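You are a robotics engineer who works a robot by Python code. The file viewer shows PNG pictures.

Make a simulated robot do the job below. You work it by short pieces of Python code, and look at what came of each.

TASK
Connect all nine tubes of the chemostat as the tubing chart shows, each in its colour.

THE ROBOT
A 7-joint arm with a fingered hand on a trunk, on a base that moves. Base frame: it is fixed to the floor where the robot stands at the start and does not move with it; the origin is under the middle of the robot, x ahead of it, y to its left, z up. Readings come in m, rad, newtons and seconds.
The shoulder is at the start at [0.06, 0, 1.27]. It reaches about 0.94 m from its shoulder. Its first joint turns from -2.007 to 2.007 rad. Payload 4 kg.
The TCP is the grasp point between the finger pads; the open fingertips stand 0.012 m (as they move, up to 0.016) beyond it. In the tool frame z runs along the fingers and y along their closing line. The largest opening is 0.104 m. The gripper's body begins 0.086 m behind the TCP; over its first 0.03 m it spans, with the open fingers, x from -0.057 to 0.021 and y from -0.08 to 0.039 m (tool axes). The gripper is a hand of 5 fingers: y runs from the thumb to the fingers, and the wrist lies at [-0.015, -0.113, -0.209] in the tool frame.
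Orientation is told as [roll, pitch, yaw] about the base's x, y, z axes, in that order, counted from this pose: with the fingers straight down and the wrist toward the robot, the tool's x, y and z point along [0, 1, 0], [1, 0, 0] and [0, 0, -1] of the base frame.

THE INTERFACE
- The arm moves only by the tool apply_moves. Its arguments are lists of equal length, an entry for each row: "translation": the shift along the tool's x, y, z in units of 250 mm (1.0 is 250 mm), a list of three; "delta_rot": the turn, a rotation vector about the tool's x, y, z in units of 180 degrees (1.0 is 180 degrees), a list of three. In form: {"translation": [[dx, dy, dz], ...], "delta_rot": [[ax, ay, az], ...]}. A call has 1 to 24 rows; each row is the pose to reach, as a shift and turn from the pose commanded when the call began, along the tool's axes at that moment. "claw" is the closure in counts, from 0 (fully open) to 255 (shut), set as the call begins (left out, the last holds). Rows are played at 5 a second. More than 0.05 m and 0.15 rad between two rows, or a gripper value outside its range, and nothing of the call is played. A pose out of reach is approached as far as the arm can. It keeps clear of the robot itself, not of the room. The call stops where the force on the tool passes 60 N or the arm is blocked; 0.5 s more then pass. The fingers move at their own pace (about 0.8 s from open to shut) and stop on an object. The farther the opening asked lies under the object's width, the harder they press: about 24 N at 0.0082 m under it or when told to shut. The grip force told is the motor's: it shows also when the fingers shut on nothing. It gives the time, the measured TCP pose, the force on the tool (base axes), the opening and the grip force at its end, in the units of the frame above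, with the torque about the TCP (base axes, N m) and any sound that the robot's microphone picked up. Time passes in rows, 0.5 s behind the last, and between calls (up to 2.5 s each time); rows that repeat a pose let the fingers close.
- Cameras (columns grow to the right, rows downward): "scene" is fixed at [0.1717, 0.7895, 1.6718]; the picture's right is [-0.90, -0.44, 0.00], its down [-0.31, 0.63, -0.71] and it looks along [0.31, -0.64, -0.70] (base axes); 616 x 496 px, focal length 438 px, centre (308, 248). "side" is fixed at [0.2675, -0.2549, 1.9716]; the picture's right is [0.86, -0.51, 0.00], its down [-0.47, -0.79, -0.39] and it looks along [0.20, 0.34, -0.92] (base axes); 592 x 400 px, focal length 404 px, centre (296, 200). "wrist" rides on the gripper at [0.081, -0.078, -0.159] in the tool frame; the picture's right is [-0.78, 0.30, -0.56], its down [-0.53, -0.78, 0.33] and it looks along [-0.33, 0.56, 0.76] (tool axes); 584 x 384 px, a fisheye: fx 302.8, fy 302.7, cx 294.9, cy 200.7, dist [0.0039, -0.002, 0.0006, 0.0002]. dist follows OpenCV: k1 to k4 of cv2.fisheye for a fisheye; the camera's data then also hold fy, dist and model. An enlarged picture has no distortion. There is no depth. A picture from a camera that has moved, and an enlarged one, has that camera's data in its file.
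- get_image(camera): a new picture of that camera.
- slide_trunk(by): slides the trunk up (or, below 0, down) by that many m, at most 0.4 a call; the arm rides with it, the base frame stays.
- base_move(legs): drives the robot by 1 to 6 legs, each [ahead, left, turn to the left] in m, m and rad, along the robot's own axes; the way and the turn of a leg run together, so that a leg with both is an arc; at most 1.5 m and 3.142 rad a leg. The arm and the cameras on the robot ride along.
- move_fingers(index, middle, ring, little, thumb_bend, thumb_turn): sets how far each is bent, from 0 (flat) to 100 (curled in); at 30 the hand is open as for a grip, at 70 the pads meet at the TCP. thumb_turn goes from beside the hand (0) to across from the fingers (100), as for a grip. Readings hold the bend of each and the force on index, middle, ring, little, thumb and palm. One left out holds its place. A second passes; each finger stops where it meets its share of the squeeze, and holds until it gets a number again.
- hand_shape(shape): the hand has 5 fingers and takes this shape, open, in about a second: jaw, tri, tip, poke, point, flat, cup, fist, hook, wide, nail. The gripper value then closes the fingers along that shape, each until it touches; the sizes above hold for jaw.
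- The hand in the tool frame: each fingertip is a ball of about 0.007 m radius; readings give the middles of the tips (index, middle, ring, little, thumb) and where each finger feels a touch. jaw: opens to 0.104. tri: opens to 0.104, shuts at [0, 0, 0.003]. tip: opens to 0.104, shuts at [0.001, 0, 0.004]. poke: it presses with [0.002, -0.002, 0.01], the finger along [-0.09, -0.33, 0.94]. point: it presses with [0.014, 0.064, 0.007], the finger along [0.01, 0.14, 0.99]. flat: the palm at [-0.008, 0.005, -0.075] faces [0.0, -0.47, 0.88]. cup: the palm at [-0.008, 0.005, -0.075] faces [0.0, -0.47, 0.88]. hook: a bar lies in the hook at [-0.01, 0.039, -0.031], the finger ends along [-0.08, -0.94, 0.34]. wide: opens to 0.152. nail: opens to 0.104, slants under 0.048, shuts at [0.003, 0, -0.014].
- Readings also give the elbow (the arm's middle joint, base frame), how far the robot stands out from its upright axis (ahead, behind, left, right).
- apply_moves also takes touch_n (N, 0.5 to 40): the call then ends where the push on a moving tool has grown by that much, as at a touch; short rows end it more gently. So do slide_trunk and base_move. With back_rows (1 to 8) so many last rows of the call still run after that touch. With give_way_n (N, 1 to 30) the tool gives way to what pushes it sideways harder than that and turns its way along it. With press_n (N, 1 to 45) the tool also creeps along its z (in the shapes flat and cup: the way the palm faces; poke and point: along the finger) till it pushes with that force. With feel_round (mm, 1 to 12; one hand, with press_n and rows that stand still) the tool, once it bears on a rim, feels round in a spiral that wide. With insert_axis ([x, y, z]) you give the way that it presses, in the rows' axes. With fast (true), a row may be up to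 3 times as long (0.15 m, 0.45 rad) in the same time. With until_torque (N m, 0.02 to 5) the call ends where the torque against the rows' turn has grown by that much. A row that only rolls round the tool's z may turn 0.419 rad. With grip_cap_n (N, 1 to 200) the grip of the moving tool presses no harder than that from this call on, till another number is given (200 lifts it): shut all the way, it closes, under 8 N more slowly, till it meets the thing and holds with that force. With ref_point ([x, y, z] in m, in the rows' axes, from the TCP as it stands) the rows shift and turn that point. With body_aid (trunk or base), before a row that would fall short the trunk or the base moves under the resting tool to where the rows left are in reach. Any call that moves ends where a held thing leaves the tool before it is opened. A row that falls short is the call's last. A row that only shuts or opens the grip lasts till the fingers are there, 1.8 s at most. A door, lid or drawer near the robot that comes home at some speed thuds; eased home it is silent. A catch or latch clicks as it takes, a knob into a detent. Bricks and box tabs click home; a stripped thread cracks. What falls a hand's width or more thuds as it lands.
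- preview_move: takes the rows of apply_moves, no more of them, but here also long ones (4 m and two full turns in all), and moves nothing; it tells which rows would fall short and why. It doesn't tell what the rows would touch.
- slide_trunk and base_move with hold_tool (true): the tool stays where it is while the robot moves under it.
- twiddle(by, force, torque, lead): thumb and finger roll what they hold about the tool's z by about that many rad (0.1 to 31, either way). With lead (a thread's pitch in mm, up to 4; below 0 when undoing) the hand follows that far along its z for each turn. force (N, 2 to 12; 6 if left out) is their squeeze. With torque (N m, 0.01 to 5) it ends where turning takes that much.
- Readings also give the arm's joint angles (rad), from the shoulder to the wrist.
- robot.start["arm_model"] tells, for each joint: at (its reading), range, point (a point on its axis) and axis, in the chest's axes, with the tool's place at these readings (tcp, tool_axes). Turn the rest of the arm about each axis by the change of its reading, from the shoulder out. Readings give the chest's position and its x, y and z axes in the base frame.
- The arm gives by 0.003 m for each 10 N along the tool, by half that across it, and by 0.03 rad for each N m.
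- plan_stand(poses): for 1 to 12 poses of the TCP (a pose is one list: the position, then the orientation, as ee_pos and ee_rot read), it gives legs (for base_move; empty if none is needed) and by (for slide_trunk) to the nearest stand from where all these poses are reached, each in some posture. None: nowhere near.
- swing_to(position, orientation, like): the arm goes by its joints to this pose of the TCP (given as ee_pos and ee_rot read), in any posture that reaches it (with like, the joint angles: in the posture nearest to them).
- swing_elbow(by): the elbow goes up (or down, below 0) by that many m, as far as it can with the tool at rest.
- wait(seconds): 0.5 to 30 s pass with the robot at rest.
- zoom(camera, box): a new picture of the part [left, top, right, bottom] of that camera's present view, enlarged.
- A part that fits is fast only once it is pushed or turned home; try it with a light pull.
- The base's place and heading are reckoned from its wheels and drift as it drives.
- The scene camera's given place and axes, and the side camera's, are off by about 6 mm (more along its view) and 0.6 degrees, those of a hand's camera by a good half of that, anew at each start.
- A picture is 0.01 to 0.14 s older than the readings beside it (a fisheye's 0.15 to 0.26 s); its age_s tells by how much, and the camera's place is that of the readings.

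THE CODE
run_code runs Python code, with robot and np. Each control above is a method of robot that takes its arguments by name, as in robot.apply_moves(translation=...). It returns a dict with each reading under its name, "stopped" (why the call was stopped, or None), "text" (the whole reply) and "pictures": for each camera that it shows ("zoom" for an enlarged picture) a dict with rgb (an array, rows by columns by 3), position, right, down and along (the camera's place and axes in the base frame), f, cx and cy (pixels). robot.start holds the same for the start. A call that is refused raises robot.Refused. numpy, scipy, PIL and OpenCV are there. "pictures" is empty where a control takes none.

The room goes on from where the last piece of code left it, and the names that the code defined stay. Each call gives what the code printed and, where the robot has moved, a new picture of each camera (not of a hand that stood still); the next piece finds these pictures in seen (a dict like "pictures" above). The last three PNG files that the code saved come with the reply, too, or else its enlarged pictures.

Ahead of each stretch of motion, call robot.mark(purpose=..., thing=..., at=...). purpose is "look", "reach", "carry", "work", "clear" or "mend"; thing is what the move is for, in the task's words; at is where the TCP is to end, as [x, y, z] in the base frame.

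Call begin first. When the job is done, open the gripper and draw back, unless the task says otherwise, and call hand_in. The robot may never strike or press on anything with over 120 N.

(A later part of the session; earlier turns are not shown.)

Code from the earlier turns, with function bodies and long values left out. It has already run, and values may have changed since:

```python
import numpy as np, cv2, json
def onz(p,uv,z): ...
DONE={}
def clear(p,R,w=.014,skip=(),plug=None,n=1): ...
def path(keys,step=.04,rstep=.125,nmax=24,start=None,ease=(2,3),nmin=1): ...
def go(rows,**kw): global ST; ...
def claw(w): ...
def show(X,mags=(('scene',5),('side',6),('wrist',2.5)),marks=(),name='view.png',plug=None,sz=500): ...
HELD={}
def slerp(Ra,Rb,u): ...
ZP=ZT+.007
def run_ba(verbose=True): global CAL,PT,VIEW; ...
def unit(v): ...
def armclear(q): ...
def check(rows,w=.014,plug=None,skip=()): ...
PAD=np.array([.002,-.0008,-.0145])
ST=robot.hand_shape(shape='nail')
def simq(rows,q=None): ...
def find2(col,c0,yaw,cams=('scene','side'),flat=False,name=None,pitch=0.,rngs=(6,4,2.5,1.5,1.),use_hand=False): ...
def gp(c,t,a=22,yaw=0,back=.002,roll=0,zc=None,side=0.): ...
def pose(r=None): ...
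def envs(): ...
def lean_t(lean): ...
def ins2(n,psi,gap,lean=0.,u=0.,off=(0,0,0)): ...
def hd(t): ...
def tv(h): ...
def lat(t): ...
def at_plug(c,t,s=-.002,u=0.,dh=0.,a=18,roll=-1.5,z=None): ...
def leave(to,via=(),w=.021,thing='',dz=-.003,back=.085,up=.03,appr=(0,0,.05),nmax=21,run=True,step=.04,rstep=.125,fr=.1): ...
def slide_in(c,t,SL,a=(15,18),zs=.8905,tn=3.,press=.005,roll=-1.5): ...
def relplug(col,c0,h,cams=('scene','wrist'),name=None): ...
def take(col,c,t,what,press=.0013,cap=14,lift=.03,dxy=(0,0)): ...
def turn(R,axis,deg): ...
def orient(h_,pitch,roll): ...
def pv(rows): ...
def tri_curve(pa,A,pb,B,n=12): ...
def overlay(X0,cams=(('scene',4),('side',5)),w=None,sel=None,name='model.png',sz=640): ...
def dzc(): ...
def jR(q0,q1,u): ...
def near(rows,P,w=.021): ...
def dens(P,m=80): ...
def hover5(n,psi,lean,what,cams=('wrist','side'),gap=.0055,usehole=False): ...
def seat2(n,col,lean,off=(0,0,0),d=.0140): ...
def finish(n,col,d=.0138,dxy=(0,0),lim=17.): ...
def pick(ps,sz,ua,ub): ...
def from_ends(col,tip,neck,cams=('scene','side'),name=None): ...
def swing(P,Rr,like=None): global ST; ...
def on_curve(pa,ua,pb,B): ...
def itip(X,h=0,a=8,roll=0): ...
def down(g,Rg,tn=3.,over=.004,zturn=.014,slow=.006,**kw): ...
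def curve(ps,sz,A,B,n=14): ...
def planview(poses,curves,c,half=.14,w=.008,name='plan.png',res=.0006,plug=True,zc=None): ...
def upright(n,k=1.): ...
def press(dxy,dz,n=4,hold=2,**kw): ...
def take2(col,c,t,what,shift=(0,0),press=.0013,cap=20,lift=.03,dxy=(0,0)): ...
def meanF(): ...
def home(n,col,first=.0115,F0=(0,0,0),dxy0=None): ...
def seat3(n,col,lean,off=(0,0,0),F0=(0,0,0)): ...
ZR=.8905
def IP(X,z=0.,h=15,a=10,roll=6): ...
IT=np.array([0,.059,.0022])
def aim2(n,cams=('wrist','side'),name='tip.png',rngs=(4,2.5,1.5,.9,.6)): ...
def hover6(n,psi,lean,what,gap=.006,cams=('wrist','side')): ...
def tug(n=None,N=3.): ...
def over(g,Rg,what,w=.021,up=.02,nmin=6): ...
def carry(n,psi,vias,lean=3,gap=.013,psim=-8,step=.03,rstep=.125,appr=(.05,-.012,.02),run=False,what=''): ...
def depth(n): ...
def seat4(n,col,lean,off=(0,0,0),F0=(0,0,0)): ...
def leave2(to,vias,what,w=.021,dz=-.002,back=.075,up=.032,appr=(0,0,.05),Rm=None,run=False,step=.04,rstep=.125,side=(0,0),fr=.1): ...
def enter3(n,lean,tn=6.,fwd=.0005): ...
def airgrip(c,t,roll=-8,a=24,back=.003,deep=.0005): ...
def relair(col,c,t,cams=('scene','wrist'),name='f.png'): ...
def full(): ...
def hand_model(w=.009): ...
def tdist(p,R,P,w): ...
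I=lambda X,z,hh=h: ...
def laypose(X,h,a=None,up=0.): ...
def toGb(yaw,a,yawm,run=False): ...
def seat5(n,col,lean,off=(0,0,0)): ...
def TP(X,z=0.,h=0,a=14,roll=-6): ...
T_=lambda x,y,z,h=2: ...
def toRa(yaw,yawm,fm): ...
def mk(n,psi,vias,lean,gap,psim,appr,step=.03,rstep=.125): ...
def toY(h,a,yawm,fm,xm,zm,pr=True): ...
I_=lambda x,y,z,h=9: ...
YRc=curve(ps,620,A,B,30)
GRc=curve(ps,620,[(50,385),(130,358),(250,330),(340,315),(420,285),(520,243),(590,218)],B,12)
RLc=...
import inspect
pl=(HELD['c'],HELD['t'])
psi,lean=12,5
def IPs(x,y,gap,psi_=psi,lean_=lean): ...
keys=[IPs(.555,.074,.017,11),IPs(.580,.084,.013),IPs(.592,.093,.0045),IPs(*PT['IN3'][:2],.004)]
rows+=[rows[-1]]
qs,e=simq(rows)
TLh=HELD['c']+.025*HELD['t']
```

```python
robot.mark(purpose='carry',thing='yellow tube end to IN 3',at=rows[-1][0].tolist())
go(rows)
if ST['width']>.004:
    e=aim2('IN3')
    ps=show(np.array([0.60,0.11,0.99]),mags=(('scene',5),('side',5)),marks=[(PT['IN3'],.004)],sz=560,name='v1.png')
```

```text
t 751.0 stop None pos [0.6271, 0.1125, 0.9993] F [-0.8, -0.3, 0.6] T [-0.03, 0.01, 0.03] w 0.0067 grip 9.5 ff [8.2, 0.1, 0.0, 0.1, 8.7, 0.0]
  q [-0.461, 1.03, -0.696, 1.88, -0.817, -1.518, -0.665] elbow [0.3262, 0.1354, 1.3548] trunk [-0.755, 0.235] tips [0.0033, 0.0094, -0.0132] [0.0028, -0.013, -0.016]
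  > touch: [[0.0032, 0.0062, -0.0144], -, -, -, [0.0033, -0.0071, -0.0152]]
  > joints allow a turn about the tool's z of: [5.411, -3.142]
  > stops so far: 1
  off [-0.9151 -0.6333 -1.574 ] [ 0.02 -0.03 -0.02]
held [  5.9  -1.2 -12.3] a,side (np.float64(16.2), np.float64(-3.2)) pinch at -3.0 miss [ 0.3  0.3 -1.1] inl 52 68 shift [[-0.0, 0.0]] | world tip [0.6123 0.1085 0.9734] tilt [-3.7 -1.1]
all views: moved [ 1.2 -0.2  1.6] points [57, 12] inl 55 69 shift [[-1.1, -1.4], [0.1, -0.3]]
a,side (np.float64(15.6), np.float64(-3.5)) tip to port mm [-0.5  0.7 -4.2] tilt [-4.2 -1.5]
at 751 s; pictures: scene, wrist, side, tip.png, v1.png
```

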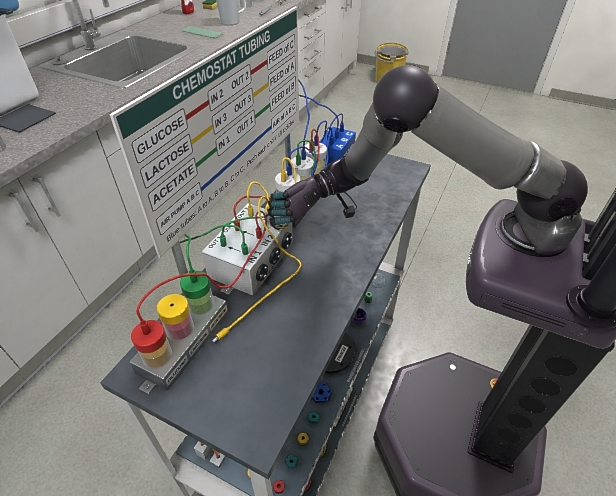

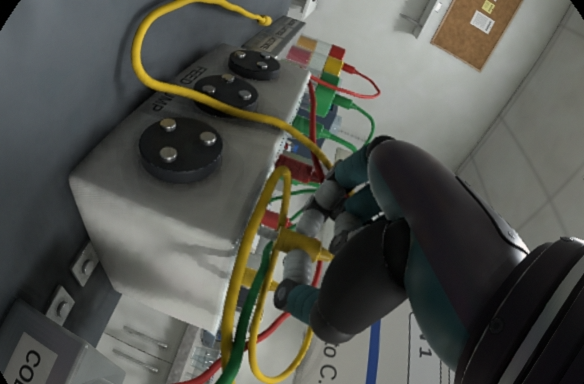

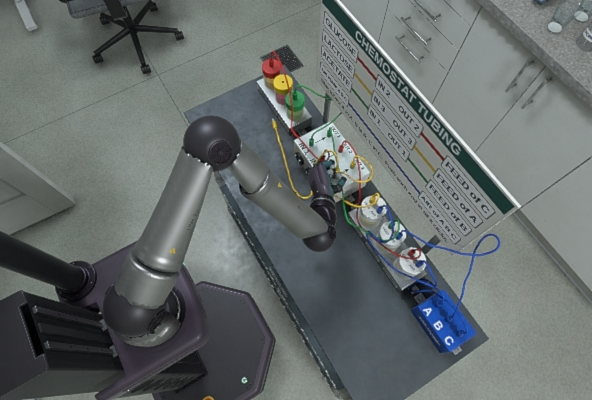

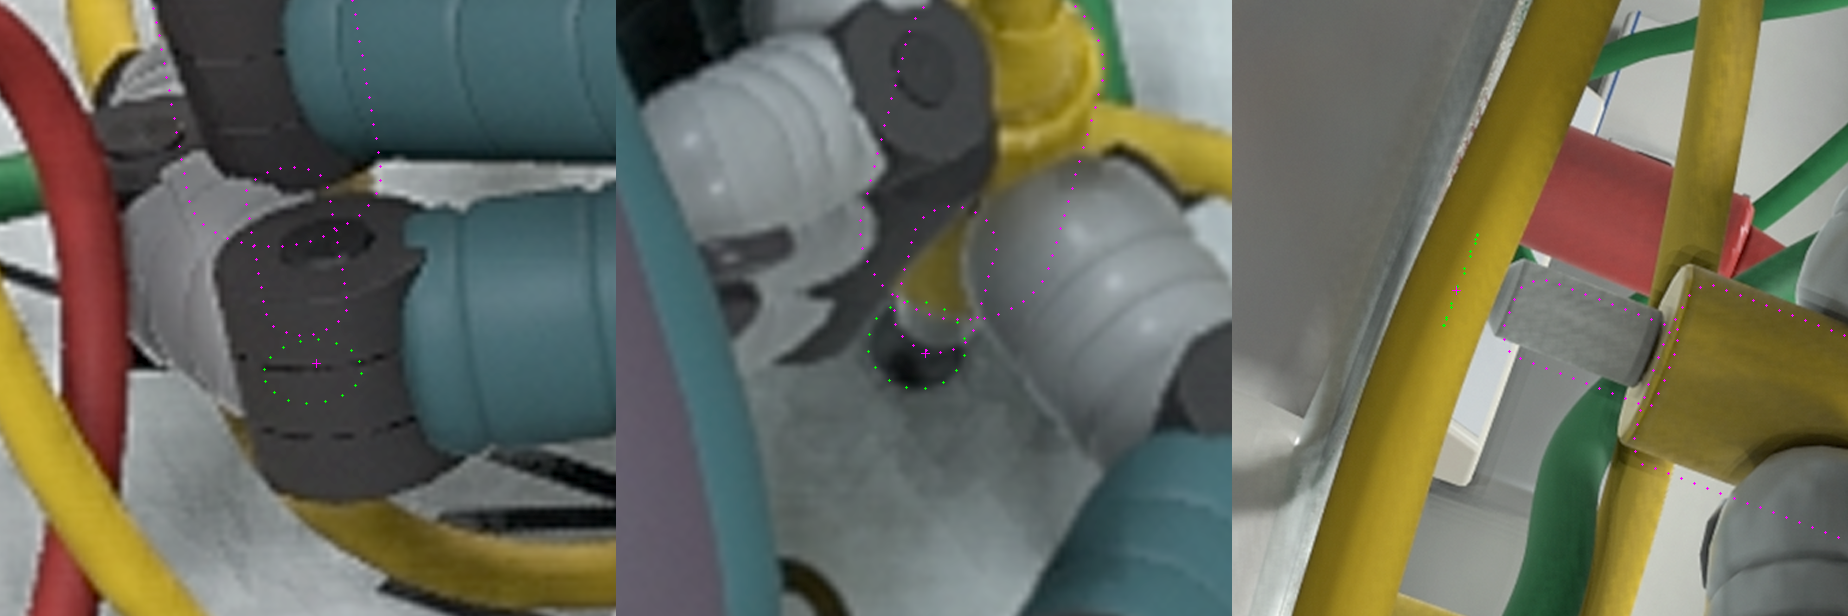

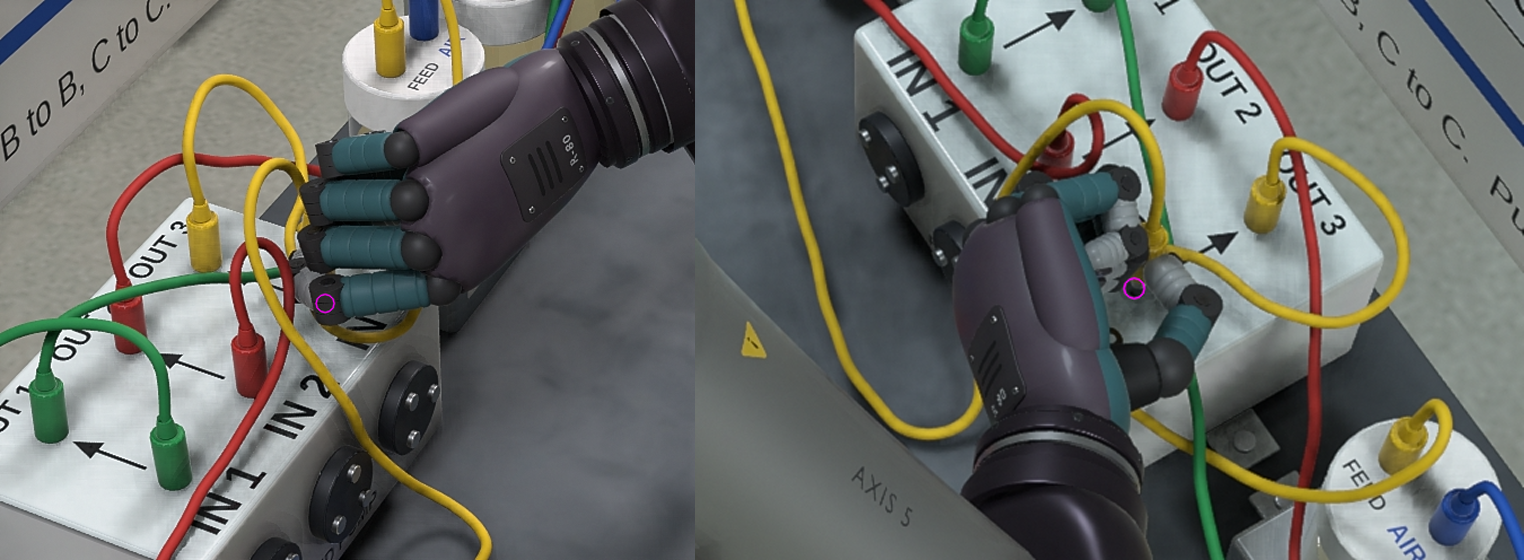

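```python
ok=seat5('IN3','Y',5,off=(.0003,-.0002,0)); print(ok,DONE)
```

```text
t 753.3 stop stopped in row 8: the force on the tool changed by as much as was asked; the commanded pose now lies on the row's line, as far along as the tool got pos [0.6265, 0.1136, 0.9896] F [-0.9, 1.2, -3.0] T [0.06, -0.04, 0.01] w 0.0061 grip 19.0 ff [17.9, 0.0, 0.0, 0.0, 17.2, 0.0]
  q [-0.461, 1.058, -0.695, 1.874, -0.803, -1.534, -0.658] elbow [0.3323, 0.1366, 1.3461] trunk [-0.755, 0.235] tips [0.0046, 0.0089, -0.0136] [0.0018, -0.0115, -0.0146]
  > touch: [[0.0044, 0.0047, -0.0141], -, -, -, [0.0035, -0.0066, -0.0153]]
  > joints allow a turn about the tool's z of: [5.411, -2.967]
  > stops so far: 1
  > stopped in row 8: the force on the tool changed by as much as was asked; the commanded pose now lies on the row's line, as far along as the tool got
  off [1.7609 1.1268 5.619 ] [-0.    0.09 -0.03]
depth mm 5.0
t 755.0 stop None pos [0.6259, 0.113, 0.9842] F [-2.8, -1.1, 17.5] T [0.0, 0.28, 0.04] w 0.0062 grip 22.3 ff [21.1, 0.0, 0.1, 0.0, 22.0, 0.0]
  q [-0.452, 1.08, -0.682, 1.861, -0.789, -1.541, -0.67] elbow [0.3375, 0.1343, 1.34] trunk [-0.755, 0.235] tips [0.0046, 0.0089, -0.0136] [-0.0008, -0.0117, -0.0166]
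  > mean force: [-0.9, 0.08, 16.56]
  > touch: [[0.0031, 0.0064, -0.0139], -, -, -, [0.0, -0.007, -0.0157]]
  > joints allow a turn about the tool's z of: [5.061, -2.967]
  > stops so far: 1
  off [-0.509  -0.9716  9.2826] [ 0.24 -0.38  0.1 ]
  sank 6.1 []
t 756.1 stop None pos [0.6258, 0.1148, 0.9797] F [-1.3, -0.8, 12.8] T [-0.02, 0.23, -0.01] w 0.0062 grip 22.2 ff [21.1, 0.0, 0.0, 0.1, 22.4, 0.0]
  q [-0.452, 1.087, -0.679, 1.861, -0.785, -1.543, -0.674] elbow [0.3399, 0.131, 1.3358] trunk [-0.755, 0.235] tips [0.0046, 0.0089, -0.0136] [-0.0001, -0.0122, -0.0163]
  > mean force: [-1.42, -0.77, 12.73]
  > touch: [[0.0029, 0.0045, -0.0138], -, -, -, [0.001, -0.0071, -0.0149]]
  > joints allow a turn about the tool's z of: [5.061, -2.967]
  > heard: snap
  > stops so far: 1
  off [ 0.5544  1.1465 -2.2616] [-0.05  0.1  -0.03]
  sank 3.4 ['heard: snap']
t 757.5 stop None pos [0.6247, 0.1133, 0.9841] F [-0.2, -0.5, -3.0] T [0.01, -0.01, -0.03] w 0.0052 grip 17.8 ff [12.8, 0.1, 0.0, 0.1, 12.7, 0.1]
  q [-0.454, 1.073, -0.684, 1.871, -0.794, -1.539, -0.672] elbow [0.3362, 0.1335, 1.3449] trunk [-0.755, 0.235] tips [0.0041, 0.0089, -0.0132] [0.0022, -0.0129, -0.0143]
  > touch: [[0.0037, 0.0048, -0.0123], -, -, -, [0.0018, -0.0063, -0.0146]]
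  > joints allow a turn about the tool's z of: [5.236, -2.967]
  > stops so far: 1
  off [-0.6393 -0.99   -6.6248] [-0.2   0.18 -0.08]
pull N -3.0
snapped True {'PC': 'B', 'AC': 'B', 'FC': 'R', 'ACE': 'G', 'AB': 'B', 'PB': 'B', 'OUT2': 'R', 'FB': 'G', 'AA': 'B', 'FA': 'Y', 'OUT3': 'Y', 'PA': 'B', 'OUT1': 'G', 'IN1': 'G', 'IN2': 'R', 'GLU': 'R', 'IN3': 'Y'}
True {'PC': 'B', 'AC': 'B', 'FC': 'R', 'ACE': 'G', 'AB': 'B', 'PB': 'B', 'OUT2': 'R', 'FB': 'G', 'AA': 'B', 'FA': 'Y', 'OUT3': 'Y', 'PA': 'B', 'OUT1': 'G', 'IN1': 'G', 'IN2': 'R', 'GLU': 'R', 'IN3': 'Y'}
at 758 s; pictures: scene, wrist, side, tip.png
```

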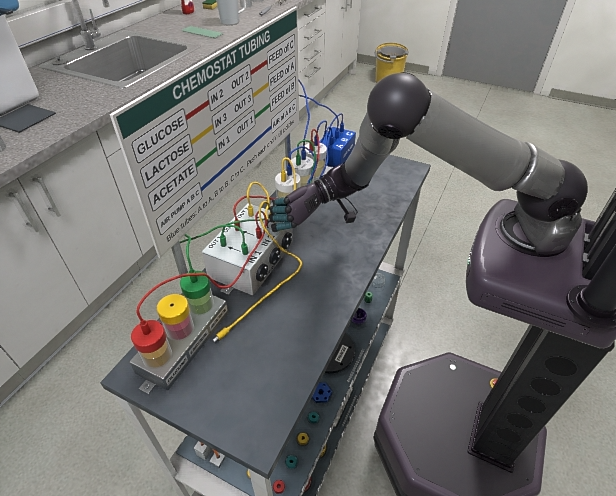

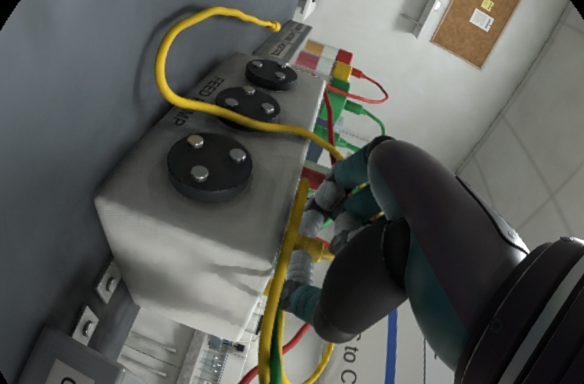

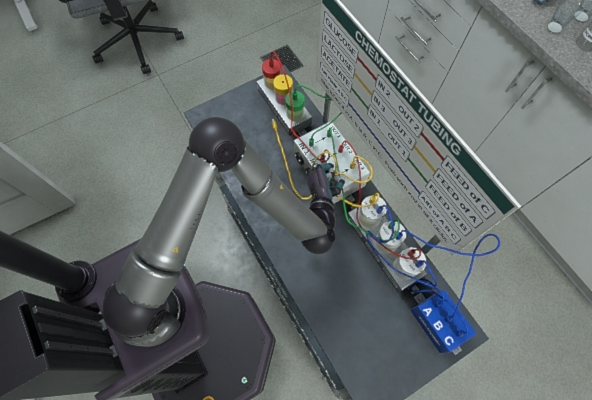

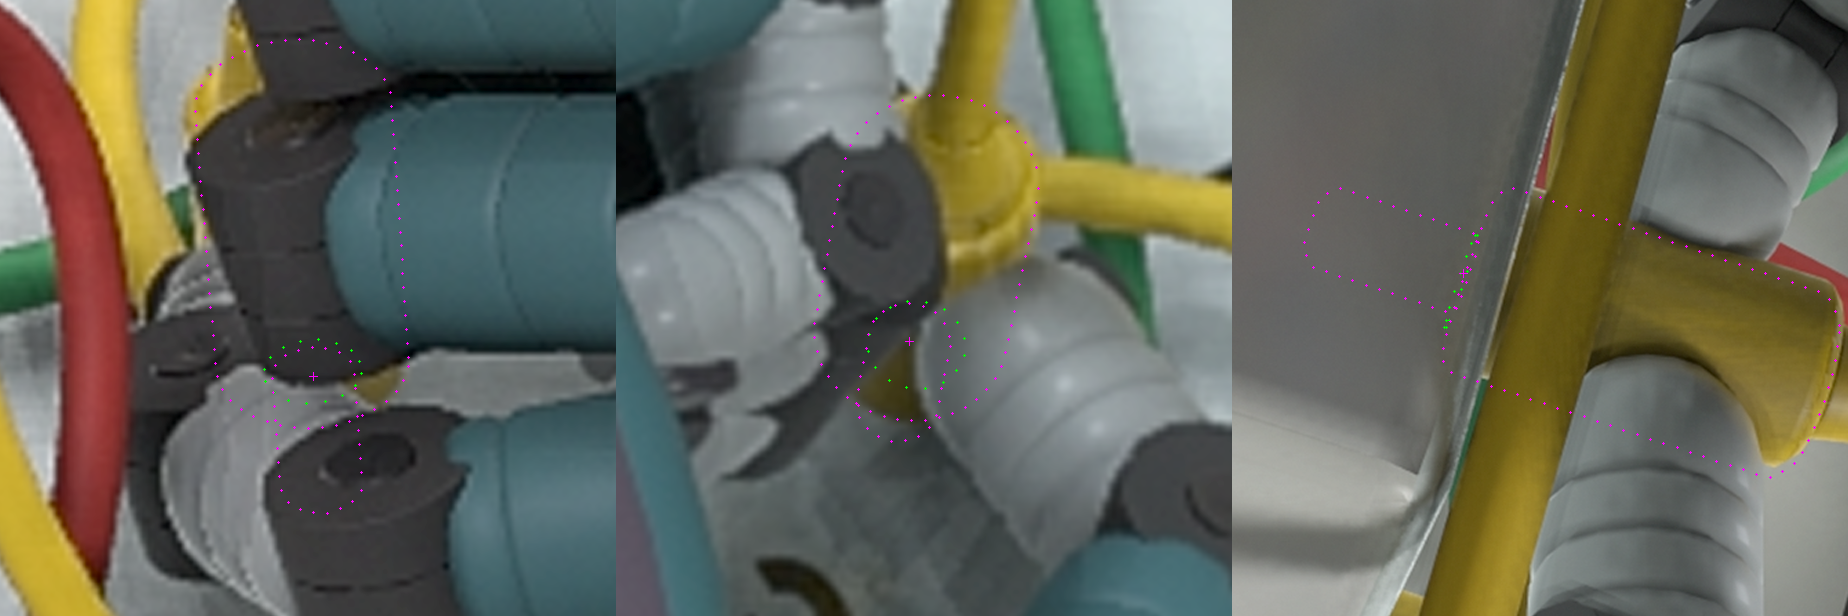

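```python
ps=show(np.array([0.56,0.39,0.89]),mags=(('scene',5),('side',5)),sz=560,name='v1.png')
c,t=find2('Y',(0.56,0.40),15,flat=True,name='v2.png',rngs=(12,8,6,4,2.5,1.5,1.))
```

```text
plug [0.5794 0.3895 0.8872] yaw 15.0 pitch -0.1 inl 125 133
at 758 s; pictures: v1.png, v2.png
```

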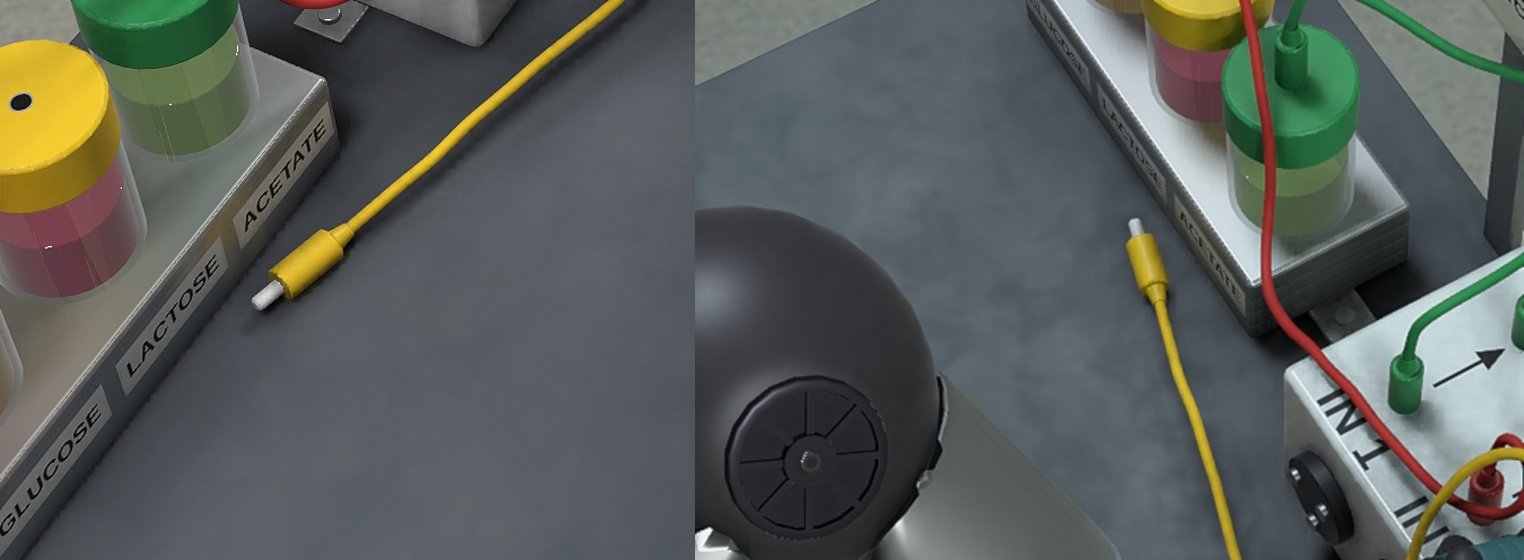

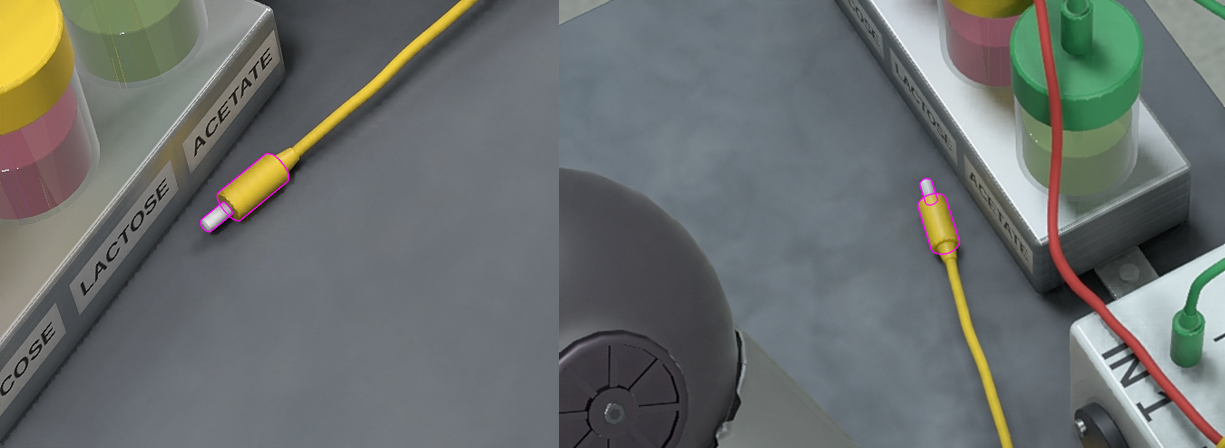

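```python
cY,tY=c.copy(),t.copy()
print(ZR,IT,PAD)
for h in (-10,0,10,15):
  for a in (10,19):
    for roll in (0,5,10,15):
        P=IP((.5925,.385),0,h,a,roll); print(h,a,roll,clear(*P,.104,n=3))
```

```text
0.8905 [0.     0.059  0.0022] [ 0.002  -0.0008 -0.0145]
-10 10 0 [(0.0019, 'table', 'ttip'), (0.0025, 'rackL', 'itip'), (0.0139, 'ACE', 'iDIP')]
-10 10 5 [(0.0009, 'rackL', 'iDIP'), (0.0029, 'table', 'itip'), (0.0124, 'ACE', 'iDIP')]
-10 10 10 [(-0.0007, 'rackL', 'iDIP'), (0.0029, 'table', 'itip'), (0.0109, 'ACE', 'iDIP')]
-10 10 15 [(-0.0024, 'rackL', 'iDIP'), (0.0029, 'table', 'itip'), (0.0094, 'ACE', 'iDIP')]
-10 19 0 [(0.0019, 'table', 'ttip'), (0.002, 'rackL', 'iDIP'), (0.0128, 'ACE', 'iDIP')]
-10 19 5 [(0.0005, 'rackL', 'iDIP'), (0.0029, 'table', 'itip'), (0.0113, 'ACE', 'iDIP')]
-10 19 10 [(-0.0011, 'rackL', 'iDIP'), (0.0029, 'table', 'itip'), (0.0098, 'ACE', 'iDIP')]
-10 19 15 [(-0.0027, 'rackL', 'iDIP'), (0.0029, 'table', 'itip'), (0.0082, 'ACE', 'iPIP')]
0 10 0 [(0.0019, 'table', 'ttip'), (0.0025, 'rackL', 'itip'), (0.0145, 'ACE', 'iDIP')]
0 10 5 [(0.0013, 'rackL', 'iDIP'), (0.0029, 'table', 'itip'), (0.0128, 'ACE', 'iDIP')]
0 10 10 [(-0.0003, 'rackL', 'iDIP'), (0.0029, 'table', 'itip'), (0.0112, 'ACE', 'iDIP')]
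0 10 15 [(-0.002, 'rackL', 'iDIP'), (0.0029, 'table', 'itip'), (0.0096, 'ACE', 'iDIP')]
0 19 0 [(0.0019, 'table', 'ttip'), (0.0025, 'rackL', 'itip'), (0.0138, 'ACE', 'iDIP')]
0 19 5 [(0.0014, 'rackL', 'iDIP'), (0.0029, 'table', 'itip'), (0.0122, 'ACE', 'iDIP')]
0 19 10 [(-0.0002, 'rackL', 'iDIP'), (0.0029, 'table', 'itip'), (0.0106, 'ACE', 'iDIP')]
0 19 15 [(-0.0019, 'rackL', 'iDIP'), (0.0029, 'table', 'itip'), (0.009, 'ACE', 'iDIP')]
10 10 0 [(0.0019, 'table', 'ttip'), (0.0025, 'rackL', 'itip'), (0.0147, 'ACE', 'itip')]
10 10 5 [(0.0017, 'rackL', 'iDIP'), (0.0029, 'table', 'itip'), (0.0133, 'ACE', 'iDIP')]
10 10 10 [(0.0001, 'rackL', 'iDIP'), (0.0029, 'table', 'itip'), (0.0116, 'ACE', 'iDIP')]
10 10 15 [(-0.0016, 'rackL', 'iDIP'), (0.0029, 'table', 'itip'), (0.0099, 'ACE', 'iDIP')]
10 19 0 [(0.0019, 'table', 'ttip'), (0.0025, 'rackL', 'itip'), (0.0146, 'ACE', 'itip')]
10 19 5 [(0.0023, 'rackL', 'iDIP'), (0.0029, 'table', 'itip'), (0.0131, 'ACE', 'iDIP')]
10 19 10 [(0.0007, 'rackL', 'iDIP'), (0.0029, 'table', 'itip'), (0.0115, 'ACE', 'iDIP')]
10 19 15 [(-0.0009, 'rackL', 'iDIP'), (0.0029, 'table', 'itip'), (0.0099, 'ACE', 'iDIP')]
15 10 0 [(0.0019, 'table', 'ttip'), (0.0025, 'rackL', 'itip'), (0.0147, 'ACE', 'itip')]
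15 10 5 [(0.0019, 'rackL', 'iDIP'), (0.0029, 'table', 'itip'), (0.0135, 'ACE', 'iDIP')]
15 10 10 [(0.0003, 'rackL', 'iDIP'), (0.0029, 'table', 'itip'), (0.0118, 'ACE', 'iDIP')]
15 10 15 [(-0.0013, 'rackL', 'iDIP'), (0.0029, 'table', 'itip'), (0.0101, 'ACE', 'iDIP')]
15 19 0 [(0.0019, 'table', 'ttip'), (0.0025, 'rackL', 'itip'), (0.0147, 'ACE', 'itip')]
15 19 5 [(0.0025, 'rackL', 'itip'), (0.0029, 'table', 'itip'), (0.0136, 'ACE', 'iDIP')]
15 19 10 [(0.0012, 'rackL', 'iDIP'), (0.0029, 'table', 'itip'), (0.012, 'ACE', 'iDIP')]
15 19 15 [(-0.0004, 'rackL', 'iDIP'), (0.0029, 'table', 'itip'), (0.0103, 'ACE', 'iDIP')]
at 758 s; pictures: none, as the robot has not moved
```

```python
ps=show(np.array([0.58,0.27,0.96]),mags=(('scene',2.6),('side',2.6)),sz=600,name='v1.png'); print([q['rgb'].shape for q in ps]); print(RLc[::3].round(3))
```

```text
[(496, 616, 3), (400, 592, 3)]
[[0.613 0.17  1.005]
 [0.617 0.153 1.034]
 [0.601 0.157 1.004]
 [0.597 0.191 0.984]]
at 758 s; pictures: v1.png
```

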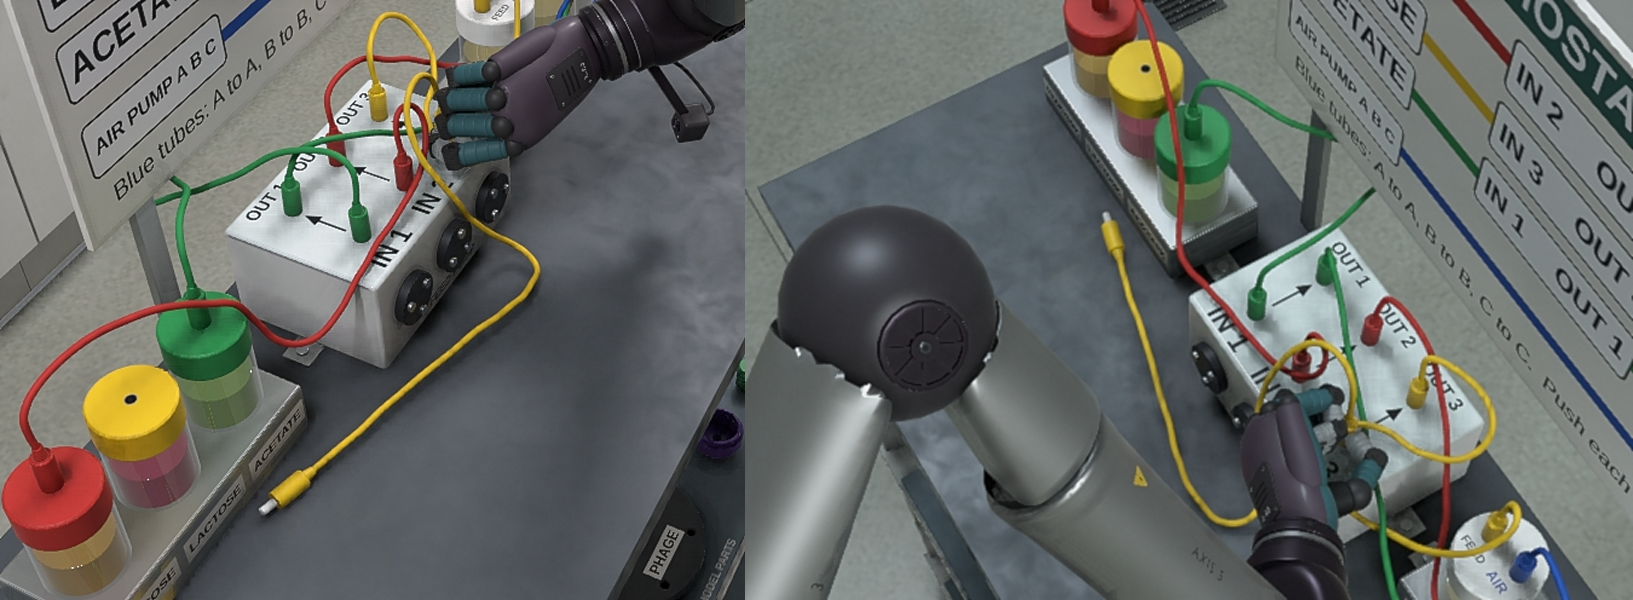

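```python
RG=curve(ps,600,[(38,445),(26,415),(35,375),(75,338),(130,314),(190,303),(235,303),(262,325),(300,343),(325,333),(345,290),(375,245),(405,203)],
 [(1135,0),(1152,30),(1167,80),(1177,140),(1183,190),(1180,235),(1190,268),(1220,305),(1255,345),(1285,372)],n=18)
print(RG.round(3))
YA=curve(ps,600,[(312,472),(350,440),(385,405),(430,367),(480,330),(520,300),(538,272),(525,250),(490,232),(462,210)],
 [(1118,252),(1127,300),(1140,350),(1160,405),(1172,460),(1185,495),(1210,518),(1240,522),(1255,514)],n=14)
print(YA.round(3))
YB=curve(ps,600,[(434,95),(432,80),(420,77),(410,95),(409,125),(418,155),(436,182)],[(1352,415),(1353,380),(1340,350),(1310,342),(1280,360),(1262,395)],n=8); print(YB.round(3))
```

```text
[[0.665 0.494 1.012]
 [0.665 0.484 1.032]
 [0.659 0.469 1.052]
 [0.646 0.451 1.071]
 [0.639 0.433 1.074]
 [0.639 0.412 1.059]
 [0.636 0.394 1.047]
 [0.628 0.374 1.036]
 [0.623 0.356 1.02 ]
 [0.619 0.345 0.995]
 [0.609 0.331 0.97 ]
 [0.602 0.315 0.955]
 [0.595 0.294 0.962]
 [0.586 0.275 0.99 ]
 [0.585 0.245 0.998]
 [0.588 0.218 0.994]
 [0.594 0.198 0.986]
 [0.607 0.18  0.965]]
[[0.573 0.373 0.891]
 [0.567 0.352 0.891]
 [0.557 0.326 0.898]
 [0.549 0.304 0.905]
 [0.54  0.277 0.909]
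 [0.535 0.251 0.904]
 [0.529 0.226 0.903]
 [0.519 0.199 0.904]
 [0.512 0.175 0.906]
 [0.509 0.154 0.91 ]
 [0.52  0.136 0.889]
 [0.536 0.122 0.889]
 [0.556 0.121 0.898]
 [0.568 0.122 0.912]]
[[0.617 0.109 1.011]
 [0.617 0.116 1.032]
 [0.62  0.134 1.04 ]
 [0.613 0.151 1.041]
 [0.609 0.163 1.028]
 [0.6   0.169 1.013]
 [0.591 0.17  0.997]
 [0.582 0.166 0.983]]
at 758 s; pictures: none, as the robot has not moved
```

```python
p,R=pose(); zf=R[:,2]; zh=unit(np.r_[zf[:2],0])
p1=p+[0,0,-.0005]
X0=(.5885,.369); H0=IP(X0,.055,13,19,3)
Rm=slerp(R,H0[1],.12)
keys=[(p1-zh*.03+[0,-.002,.006],R),(p1-zh*.07+[0,-.004,.022],slerp(R,H0[1],.04)),(np.array([.525,.105,1.025]),Rm)]
rows1=[(p1,R)]*2+path(keys,start=(p1,R),step=.025,ease=(4,1),nmax=21)
print(check(rows1,w=.021)); qs,_=simq(rows1)
OB=np.r_[dens(YB),dens(YA),dens(RG),dens(RLc)]
for r in rows1: print(r[0].round(3),clear(*r,.021),tdist(*r,OB,.021))
st=rows1[-1]
keys=[(np.array([.485,.16,1.04]),slerp(R,H0[1],.4)),(np.array([.495,.33,1.01]),slerp(R,H0[1],.9)),H0]
rows2=path(keys,start=st,step=.035,ease=(1,3),nmax=23); rows2+=[rows2[-1]]
qs2,e=simq(rows2,q=qs[-1]); print(len(rows2),e)
for r,q in zip(rows2,qs2): print(r[0].round(3),clear(*r,.104),tdist(*r,OB,.104),q.round(2),armclear(q))
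```

```text
rows 9 steps [0.025 0.107] least 0 (0.0018, 'plugIN3', 'ttip') end (0.0789, 'pump', 'ttip') forearm (0.099, 'colA') qend [-0.48  0.78 -0.63  2.27 -0.79 -1.48 -0.63] ik 0.0001
   ['every row is in reach']
True
[0.624 0.113 0.983] (0.0018, 'plugIN3', 'ttip') (5, 'iPIP')
[0.624 0.113 0.983] (0.0018, 'plugIN3', 'ttip') (5, 'iPIP')
[0.62  0.112 0.984] (0.0036, 'plugIN3', 'ttip') (8, 'iPIP')
[0.61  0.109 0.987] (0.0091, 'pump', 'ttip') (14, 'iDIP')
[0.597 0.105 0.99 ] (0.0127, 'pump', 'ttip') (23, 'iDIP')
[0.578 0.1   0.996] (0.0213, 'pump', 'ttip') (37, 'iDIP')
[0.556 0.098 1.007] (0.0424, 'pump', 'ttip') (56, 'iDIP')
[0.535 0.102 1.019] (0.0667, 'pump', 'ttip') (75, 'iDIP')
[0.525 0.105 1.025] (0.0789, 'pump', 'ttip') (85, 'iDIP')
20 8.527609415702858e-05
[0.521 0.11  1.026] (0.064, 'pump', 'ttip') (68, 'itip') [-0.49  0.75 -0.61  2.29 -0.75 -1.44 -0.6 ] (0.175, 'table')
[0.515 0.121 1.029] (0.072, 'pump', 'ttip') (72, 'itip') [-0.53  0.69 -0.57  2.33 -0.66 -1.35 -0.53] (0.182, 'table')
[0.509 0.133 1.03 ] (0.0819, 'pump', 'ttip') (75, 'itip') [-0.57  0.64 -0.53  2.36 -0.57 -1.26 -0.46] (0.19, 'table')
[0.503 0.145 1.032] (0.0899, 'pump', 'itip') (79, 'itip') [-0.61  0.59 -0.49  2.38 -0.46 -1.16 -0.4 ] (0.198, 'table')
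[0.499 0.158 1.032] (0.0895, 'neckIN1', 'itip') (78, 'itip') [-0.66  0.55 -0.45  2.38 -0.35 -1.06 -0.34] (0.206, 'table')
[0.495 0.171 1.032] (0.0868, 'neckIN1', 'itip') (76, 'itip') [-0.7   0.51 -0.41  2.38 -0.22 -0.96 -0.29] (0.213, 'table')
[0.493 0.186 1.032] (0.0839, 'neckIN1', 'itip') (73, 'itip') [-0.75  0.49 -0.38  2.36 -0.1  -0.86 -0.25] (0.22, 'table')
[0.491 0.201 1.031] (0.0811, 'neckIN1', 'itip') (68, 'itip') [-0.8   0.47 -0.35  2.33  0.04 -0.76 -0.22] (0.227, 'table')
[0.49  0.217 1.029] (0.0787, 'neckIN1', 'itip') (64, 'itip') [-0.84  0.46 -0.34  2.29  0.17 -0.67 -0.2 ] (0.233, 'table')
[0.49  0.233 1.027] (0.077, 'neckIN1', 'itip') (60, 'itip') [-0.89  0.47 -0.33  2.24  0.31 -0.57 -0.19] (0.238, 'table')
[0.49  0.251 1.024] (0.0724, 'pump', 'itip') (56, 'itip') [-0.93  0.48 -0.34  2.18  0.46 -0.49 -0.19] (0.242, 'table')
[0.492 0.269 1.02 ] (0.0654, 'pump', 'itip') (51, 'itip') [-0.98  0.51 -0.36  2.12  0.62 -0.4  -0.2 ] (0.244, 'table')
[0.495 0.287 1.014] (0.0593, 'pump', 'itip') (46, 'itip') [-1.04  0.55 -0.4   2.05  0.79 -0.31 -0.22] (0.246, 'table')
[0.499 0.307 1.006] (0.0554, 'pump', 'itip') (43, 'itip') [-1.11  0.61 -0.48  1.98  0.98 -0.22 -0.25] (0.245, 'table')
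[0.504 0.327 0.996] (0.0527, 'ACE', 'itip') (46, 'itip') [-1.23  0.71 -0.62  1.89  1.22 -0.07 -0.29] (0.239, 'pump')
[0.512 0.348 0.982] (0.0385, 'ACE', 'itip') (32, 'itip') [-1.4   0.91 -0.89  1.8   1.34  0.18 -0.13] (0.223, 'pump')
[0.521 0.365 0.968] (0.027, 'ACE', 'itip') (28, 'itip') [-1.41  1.01 -0.95  1.72  1.31  0.29  0.06] (0.207, 'pump')
[0.528 0.376 0.956] (0.0196, 'ACE', 'itip') (28, 'iDIP') [-1.4   1.06 -0.96  1.66  1.3   0.33  0.16] (0.195, 'pump')
[0.531 0.382 0.951] (0.0162, 'ACE', 'itip') (29, 'iDIP') [-1.39  1.09 -0.96  1.64  1.29  0.35  0.2 ] (0.189, 'pump')
[0.531 0.382 0.951] (0.0162, 'ACE', 'itip') (29, 'iDIP') [-1.39  1.09 -0.96  1.64  1.29  0.35  0.2 ] (0.189, 'pump')
at 758 s; pictures: scene, wrist, side
```

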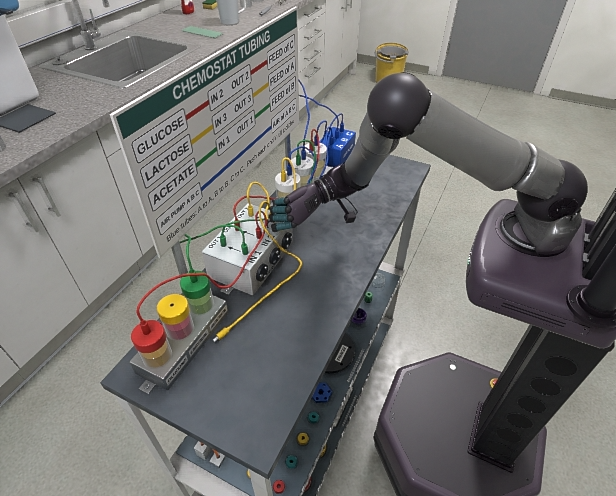

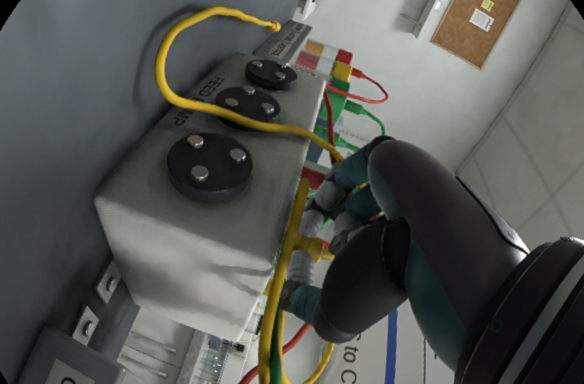

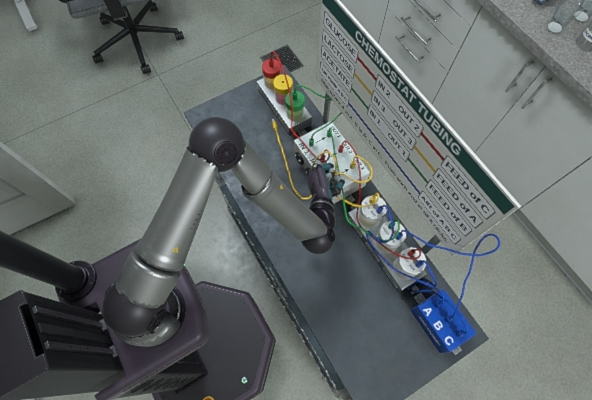

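```python
res=[]
for x1,z1,f1 in ((.485,1.04,.4),(.46,1.03,.35),(.485,1.04,.6),(.51,1.05,.5),(.485,1.02,.25)):
  for x2,y2,z2,f2 in ((.495,.33,1.01,.9),(.47,.33,1.0,.9),(.495,.30,1.02,1.0),(.50,.36,1.0,.75),(.52,.36,1.03,.9),(.48,.28,.99,1.0)):
    keys=[(np.array([x1,.16,z1]),slerp(R,H0[1],f1)),(np.array([x2,y2,z2]),slerp(R,H0[1],f2)),H0]
    r2=path(keys,start=st,step=.035,ease=(1,3),nmax=23); q2,e=simq(r2,q=qs[-1]); dq=np.abs(np.diff(np.r_[[qs[-1]],q2],axis=0))
    res.append((dq.max().round(2),dq.sum().round(2),(x1,z1,f1,x2,y2,z2,f2),len(r2),q2[-1].round(2),min(clear(*r,.104)[0] for r in r2),min(tdist(*r,OB,.104)[0] for r in r2)))
for r in sorted(res,key=lambda r:r[1])[:12]: print(r)
```

```text
(np.float64(0.14), np.float64(7.72), (0.51, 1.05, 0.5, 0.48, 0.28, 0.99, 1.0), 21, array([-1.3 ,  0.99, -0.8 ,  1.64,  1.01,  0.24,  0.37]), 0.0162, 24)
(np.float64(0.15), np.float64(7.75), (0.51, 1.05, 0.5, 0.495, 0.3, 1.02, 1.0), 21, array([-1.3 ,  1.  , -0.81,  1.64,  1.04,  0.25,  0.36]), 0.0162, 24)
(np.float64(0.16), np.float64(7.88), (0.485, 1.04, 0.6, 0.48, 0.28, 0.99, 1.0), 21, array([-1.3 ,  1.  , -0.8 ,  1.64,  1.02,  0.24,  0.37]), 0.0162, 24)
(np.float64(0.28), np.float64(7.92), (0.485, 1.02, 0.25, 0.5, 0.36, 1.0, 0.75), 19, array([-0.82,  0.81, -0.1 ,  1.64,  1.99, -0.29, -0.96]), 0.0162, 29)
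(np.float64(0.16), np.float64(7.94), (0.485, 1.04, 0.6, 0.495, 0.3, 1.02, 1.0), 21, array([-1.31,  1.  , -0.82,  1.64,  1.05,  0.25,  0.34]), 0.0162, 24)
(np.float64(0.18), np.float64(8.07), (0.51, 1.05, 0.5, 0.495, 0.33, 1.01, 0.9), 19, array([-1.35,  1.05, -0.89,  1.64,  1.19,  0.3 ,  0.25]), 0.0162, 28)
(np.float64(0.18), np.float64(8.12), (0.485, 1.04, 0.4, 0.48, 0.28, 0.99, 1.0), 21, array([-1.33,  1.03, -0.86,  1.64,  1.14,  0.28,  0.29]), 0.0162, 24)
(np.float64(0.18), np.float64(8.18), (0.485, 1.04, 0.4, 0.495, 0.3, 1.02, 1.0), 20, array([-1.34,  1.04, -0.88,  1.64,  1.17,  0.29,  0.27]), 0.0162, 24)
(np.float64(0.2), np.float64(8.21), (0.51, 1.05, 0.5, 0.52, 0.36, 1.03, 0.9), 19, array([-1.35,  1.04, -0.89,  1.64,  1.19,  0.3 ,  0.26]), 0.0162, 26)
(np.float64(0.41), np.float64(8.31), (0.485, 1.02, 0.25, 0.47, 0.33, 1.0, 0.9), 19, array([-0.83,  0.81, -0.11,  1.64,  1.99, -0.28, -0.97]), 0.0162, 29)
(np.float64(0.3), np.float64(8.32), (0.46, 1.03, 0.35, 0.5, 0.36, 1.0, 0.75), 19, array([-0.83,  0.81, -0.12,  1.64,  2.  , -0.28, -0.97]), 0.0162, 29)
(np.float64(0.21), np.float64(8.33), (0.485, 1.04, 0.6, 0.495, 0.33, 1.01, 0.9), 19, array([-1.36,  1.05, -0.9 ,  1.64,  1.21,  0.31,  0.24]), 0.0162, 28)
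at 758 s; pictures: none, as the robot has not moved
```

```python
keys=[(np.array([.51,.16,1.05]),slerp(R,H0[1],.5)),(np.array([.495,.30,1.02]),H0[1]),H0]
rows2=path(keys,start=st,step=.035,ease=(1,3),nmax=23); rows2+=[rows2[-1]]
qs2,e=simq(rows2,q=qs[-1])
seq=[IP(X0,z,13,19,3) for z in(.04,.03,.02,.01,0)]+[IP(X,0,h,19,3) for X,h in(((.58,.379),13),((.57,.383),11),((.56,.386),9),((.545,.389),7),((.532,.391),5))]
g,Rg=gp(np.array([.518,.395,ZP]),np.array([np.sin(.05),np.cos(.05),0]),a=23,back=.0035,roll=-.3)
seq+=path([(g+[0,0,.02],Rg)],start=seq[-1],step=.015)+[(g+[0,0,.01],Rg),(g,Rg),(g+[0,0,.015],Rg),(g+[0,0,.03],Rg)]
q3,e=simq(seq,q=qs2[-1])
for r,q in zip(seq,q3): print(r[0].round(3),clear(*r,.104),tdist(*r,dens(RG),.104),q.round(2))
```

```text
[0.531 0.382 0.936] (0.0086, 'rackL', 'itip') (31, 'iPIP') [-1.28  1.01 -0.76  1.63  1.05  0.21  0.34]
[0.531 0.382 0.926] (0.0065, 'rackL', 'itip') (33, 'iPIP') [-1.26  1.03 -0.73  1.63  1.06  0.18  0.32]
[0.531 0.382 0.916] (0.0065, 'rackL', 'itip') (35, 'iPIP') [-1.24  1.04 -0.7   1.62  1.07  0.16  0.31]
[0.531 0.382 0.906] (0.0065, 'rackL', 'itip') (38, 'iPIP') [-1.22  1.05 -0.67  1.62  1.08  0.13  0.3 ]
[0.531 0.382 0.896] (0.0029, 'table', 'itip') (40, 'iPIP') [-1.19  1.06 -0.63  1.61  1.08  0.1   0.28]
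[0.523 0.392 0.896] (0.0029, 'table', 'itip') (52, 'mMCP') [-1.25  1.08 -0.68  1.61  1.09  0.13  0.33]
[0.512 0.394 0.896] (0.0029, 'table', 'itip') (61, 'rMCP') [-1.22  1.04 -0.61  1.64  1.08  0.07  0.27]
[0.502 0.394 0.896] (0.0029, 'table', 'itip') (70, 'rMCP') [-1.17  0.99 -0.52  1.67  1.06  0.02  0.21]
[0.487 0.395 0.896] (0.0029, 'table', 'itip') (83, 'rMCP') [-1.13  0.95 -0.43  1.71  1.03 -0.05  0.17]
[0.473 0.395 0.896] (0.0029, 'table', 'itip') (93, 'palm') [-1.08  0.91 -0.34  1.75  0.98 -0.11  0.15]
[0.478 0.395 0.895] (0.003, 'table', 'itip') (89, 'palm') [-1.05  0.91 -0.31  1.74  0.95 -0.13  0.15]
[0.486 0.395 0.895] (0.0033, 'table', 'itip') (82, 'palm') [-0.99  0.91 -0.25  1.73  0.91 -0.16  0.15]
[0.499 0.395 0.895] (0.0037, 'table', 'itip') (69, 'rMCP') [-0.9   0.92 -0.17  1.71  0.83 -0.2   0.16]
[0.509 0.395 0.894] (0.0039, 'table', 'ttip') (60, 'rMCP') [-0.85  0.93 -0.12  1.7   0.78 -0.23  0.18]
[0.516 0.395 0.894] (0.0031, 'table', 'ttip') (54, 'rMCP') [-0.81  0.93 -0.09  1.69  0.74 -0.25  0.18]
[0.519 0.395 0.894] (0.0027, 'table', 'ttip') (51, 'palm') [-0.79  0.94 -0.08  1.68  0.72 -0.25  0.19]
[0.519 0.395 0.884] (-0.0073, 'table', 'ttip') (51, 'palm') [-0.78  0.96 -0.06  1.68  0.71 -0.27  0.2 ]
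[0.519 0.395 0.874] (-0.0173, 'table', 'ttip') (53, 'palm') [-0.77  0.98 -0.04  1.67  0.69 -0.29  0.2 ]
[0.519 0.395 0.889] (-0.0023, 'table', 'ttip') (51, 'palm') [-0.79  0.95 -0.07  1.68  0.71 -0.27  0.19]
[0.519 0.395 0.904] (0.0127, 'table', 'ttip') (51, 'lMCP') [-0.81  0.91 -0.1   1.69  0.74 -0.23  0.17]
at 758 s; pictures: none, as the robot has not moved
```

```python
robot.mark(purpose='clear',thing='let go of the yellow tube end in IN 3',at=rows1[-1][0].tolist())
go(rows1,claw=claw(.021))
if ST['stopped'] is None and check(rows2,w=.104):
    robot.mark(purpose='reach',thing='free end of the yellow lactose tube',at=IP(X0,0,13,19,3)[0].tolist())
    go(rows2,claw=0)
    c,t=find2('Y',cY,15,cams=('scene','wrist'),flat=True,name='v2.png')
    p,R=pose(); print('itip',p+R@IT)
    ps=show(np.array([0.58,0.38,0.91]),mags=(('scene',4),('wrist',2)),sz=520,name='v1.png',marks=[((X0[0],X0[1],ZR),.007)])
```

```text
t 760.4 stop None pos [0.526, 0.1065, 1.0238] F [-0.1, -0.1, 0.8] T [-0.02, 0.05, 0.0] w 0.0215 grip 0.1 ff [0.0, 0.0, 0.0, 0.0, 0.0, 0.0]
  q [-0.546, 0.819, -0.705, 2.271, -0.761, -1.527, -0.59] elbow [0.2789, 0.1316, 1.4144] trunk [-0.755, 0.235] tips [0.002, 0.0176, -0.0129] [0.0021, -0.0195, -0.0134]
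  > joints allow a turn about the tool's z of: [5.76, -4.014]
  > stops so far: 1
  off [ 1.022   1.2647 -0.7932] [ 0.03 -0.05  0.05]
rows 22 steps [0.033 0.119] least 20 (0.0162, 'ACE', 'itip') end (0.0162, 'ACE', 'itip') forearm (0.175, 'table') qend [-1.27  0.98 -0.76  1.64  0.92  0.21  0.44] ik 0.0001
   ['every row is in reach']
t 765.1 stop None pos [0.5303, 0.3798, 0.9517] F [-0.2, -0.8, -0.3] T [0.02, 0.03, 0.0] w 0.0916 grip 0.0 ff [0.1, 0.0, 0.1, 0.0, 0.0, 0.0]
  q [-1.271, 0.963, -0.754, 1.646, 0.902, 0.209, 0.447] elbow [0.1439, 0.2742, 1.3767] trunk [-0.755, 0.235] tips [-0.0008, 0.0585, 0.002] [0.0001, -0.0604, 0.0015]
  > joints allow a turn about the tool's z of: [2.443, -4.189]
  > stops so far: 1
  off [-0.911  -1.6938  1.2081] [-0.26  0.01  0.15]
plug [0.579  0.3897 0.8879] yaw 15.2 pitch -0.2 inl 162 172
itip [0.5877 0.3674 0.9472]
at 767 s; pictures: scene, wrist, side, v2.png, v1.png
```

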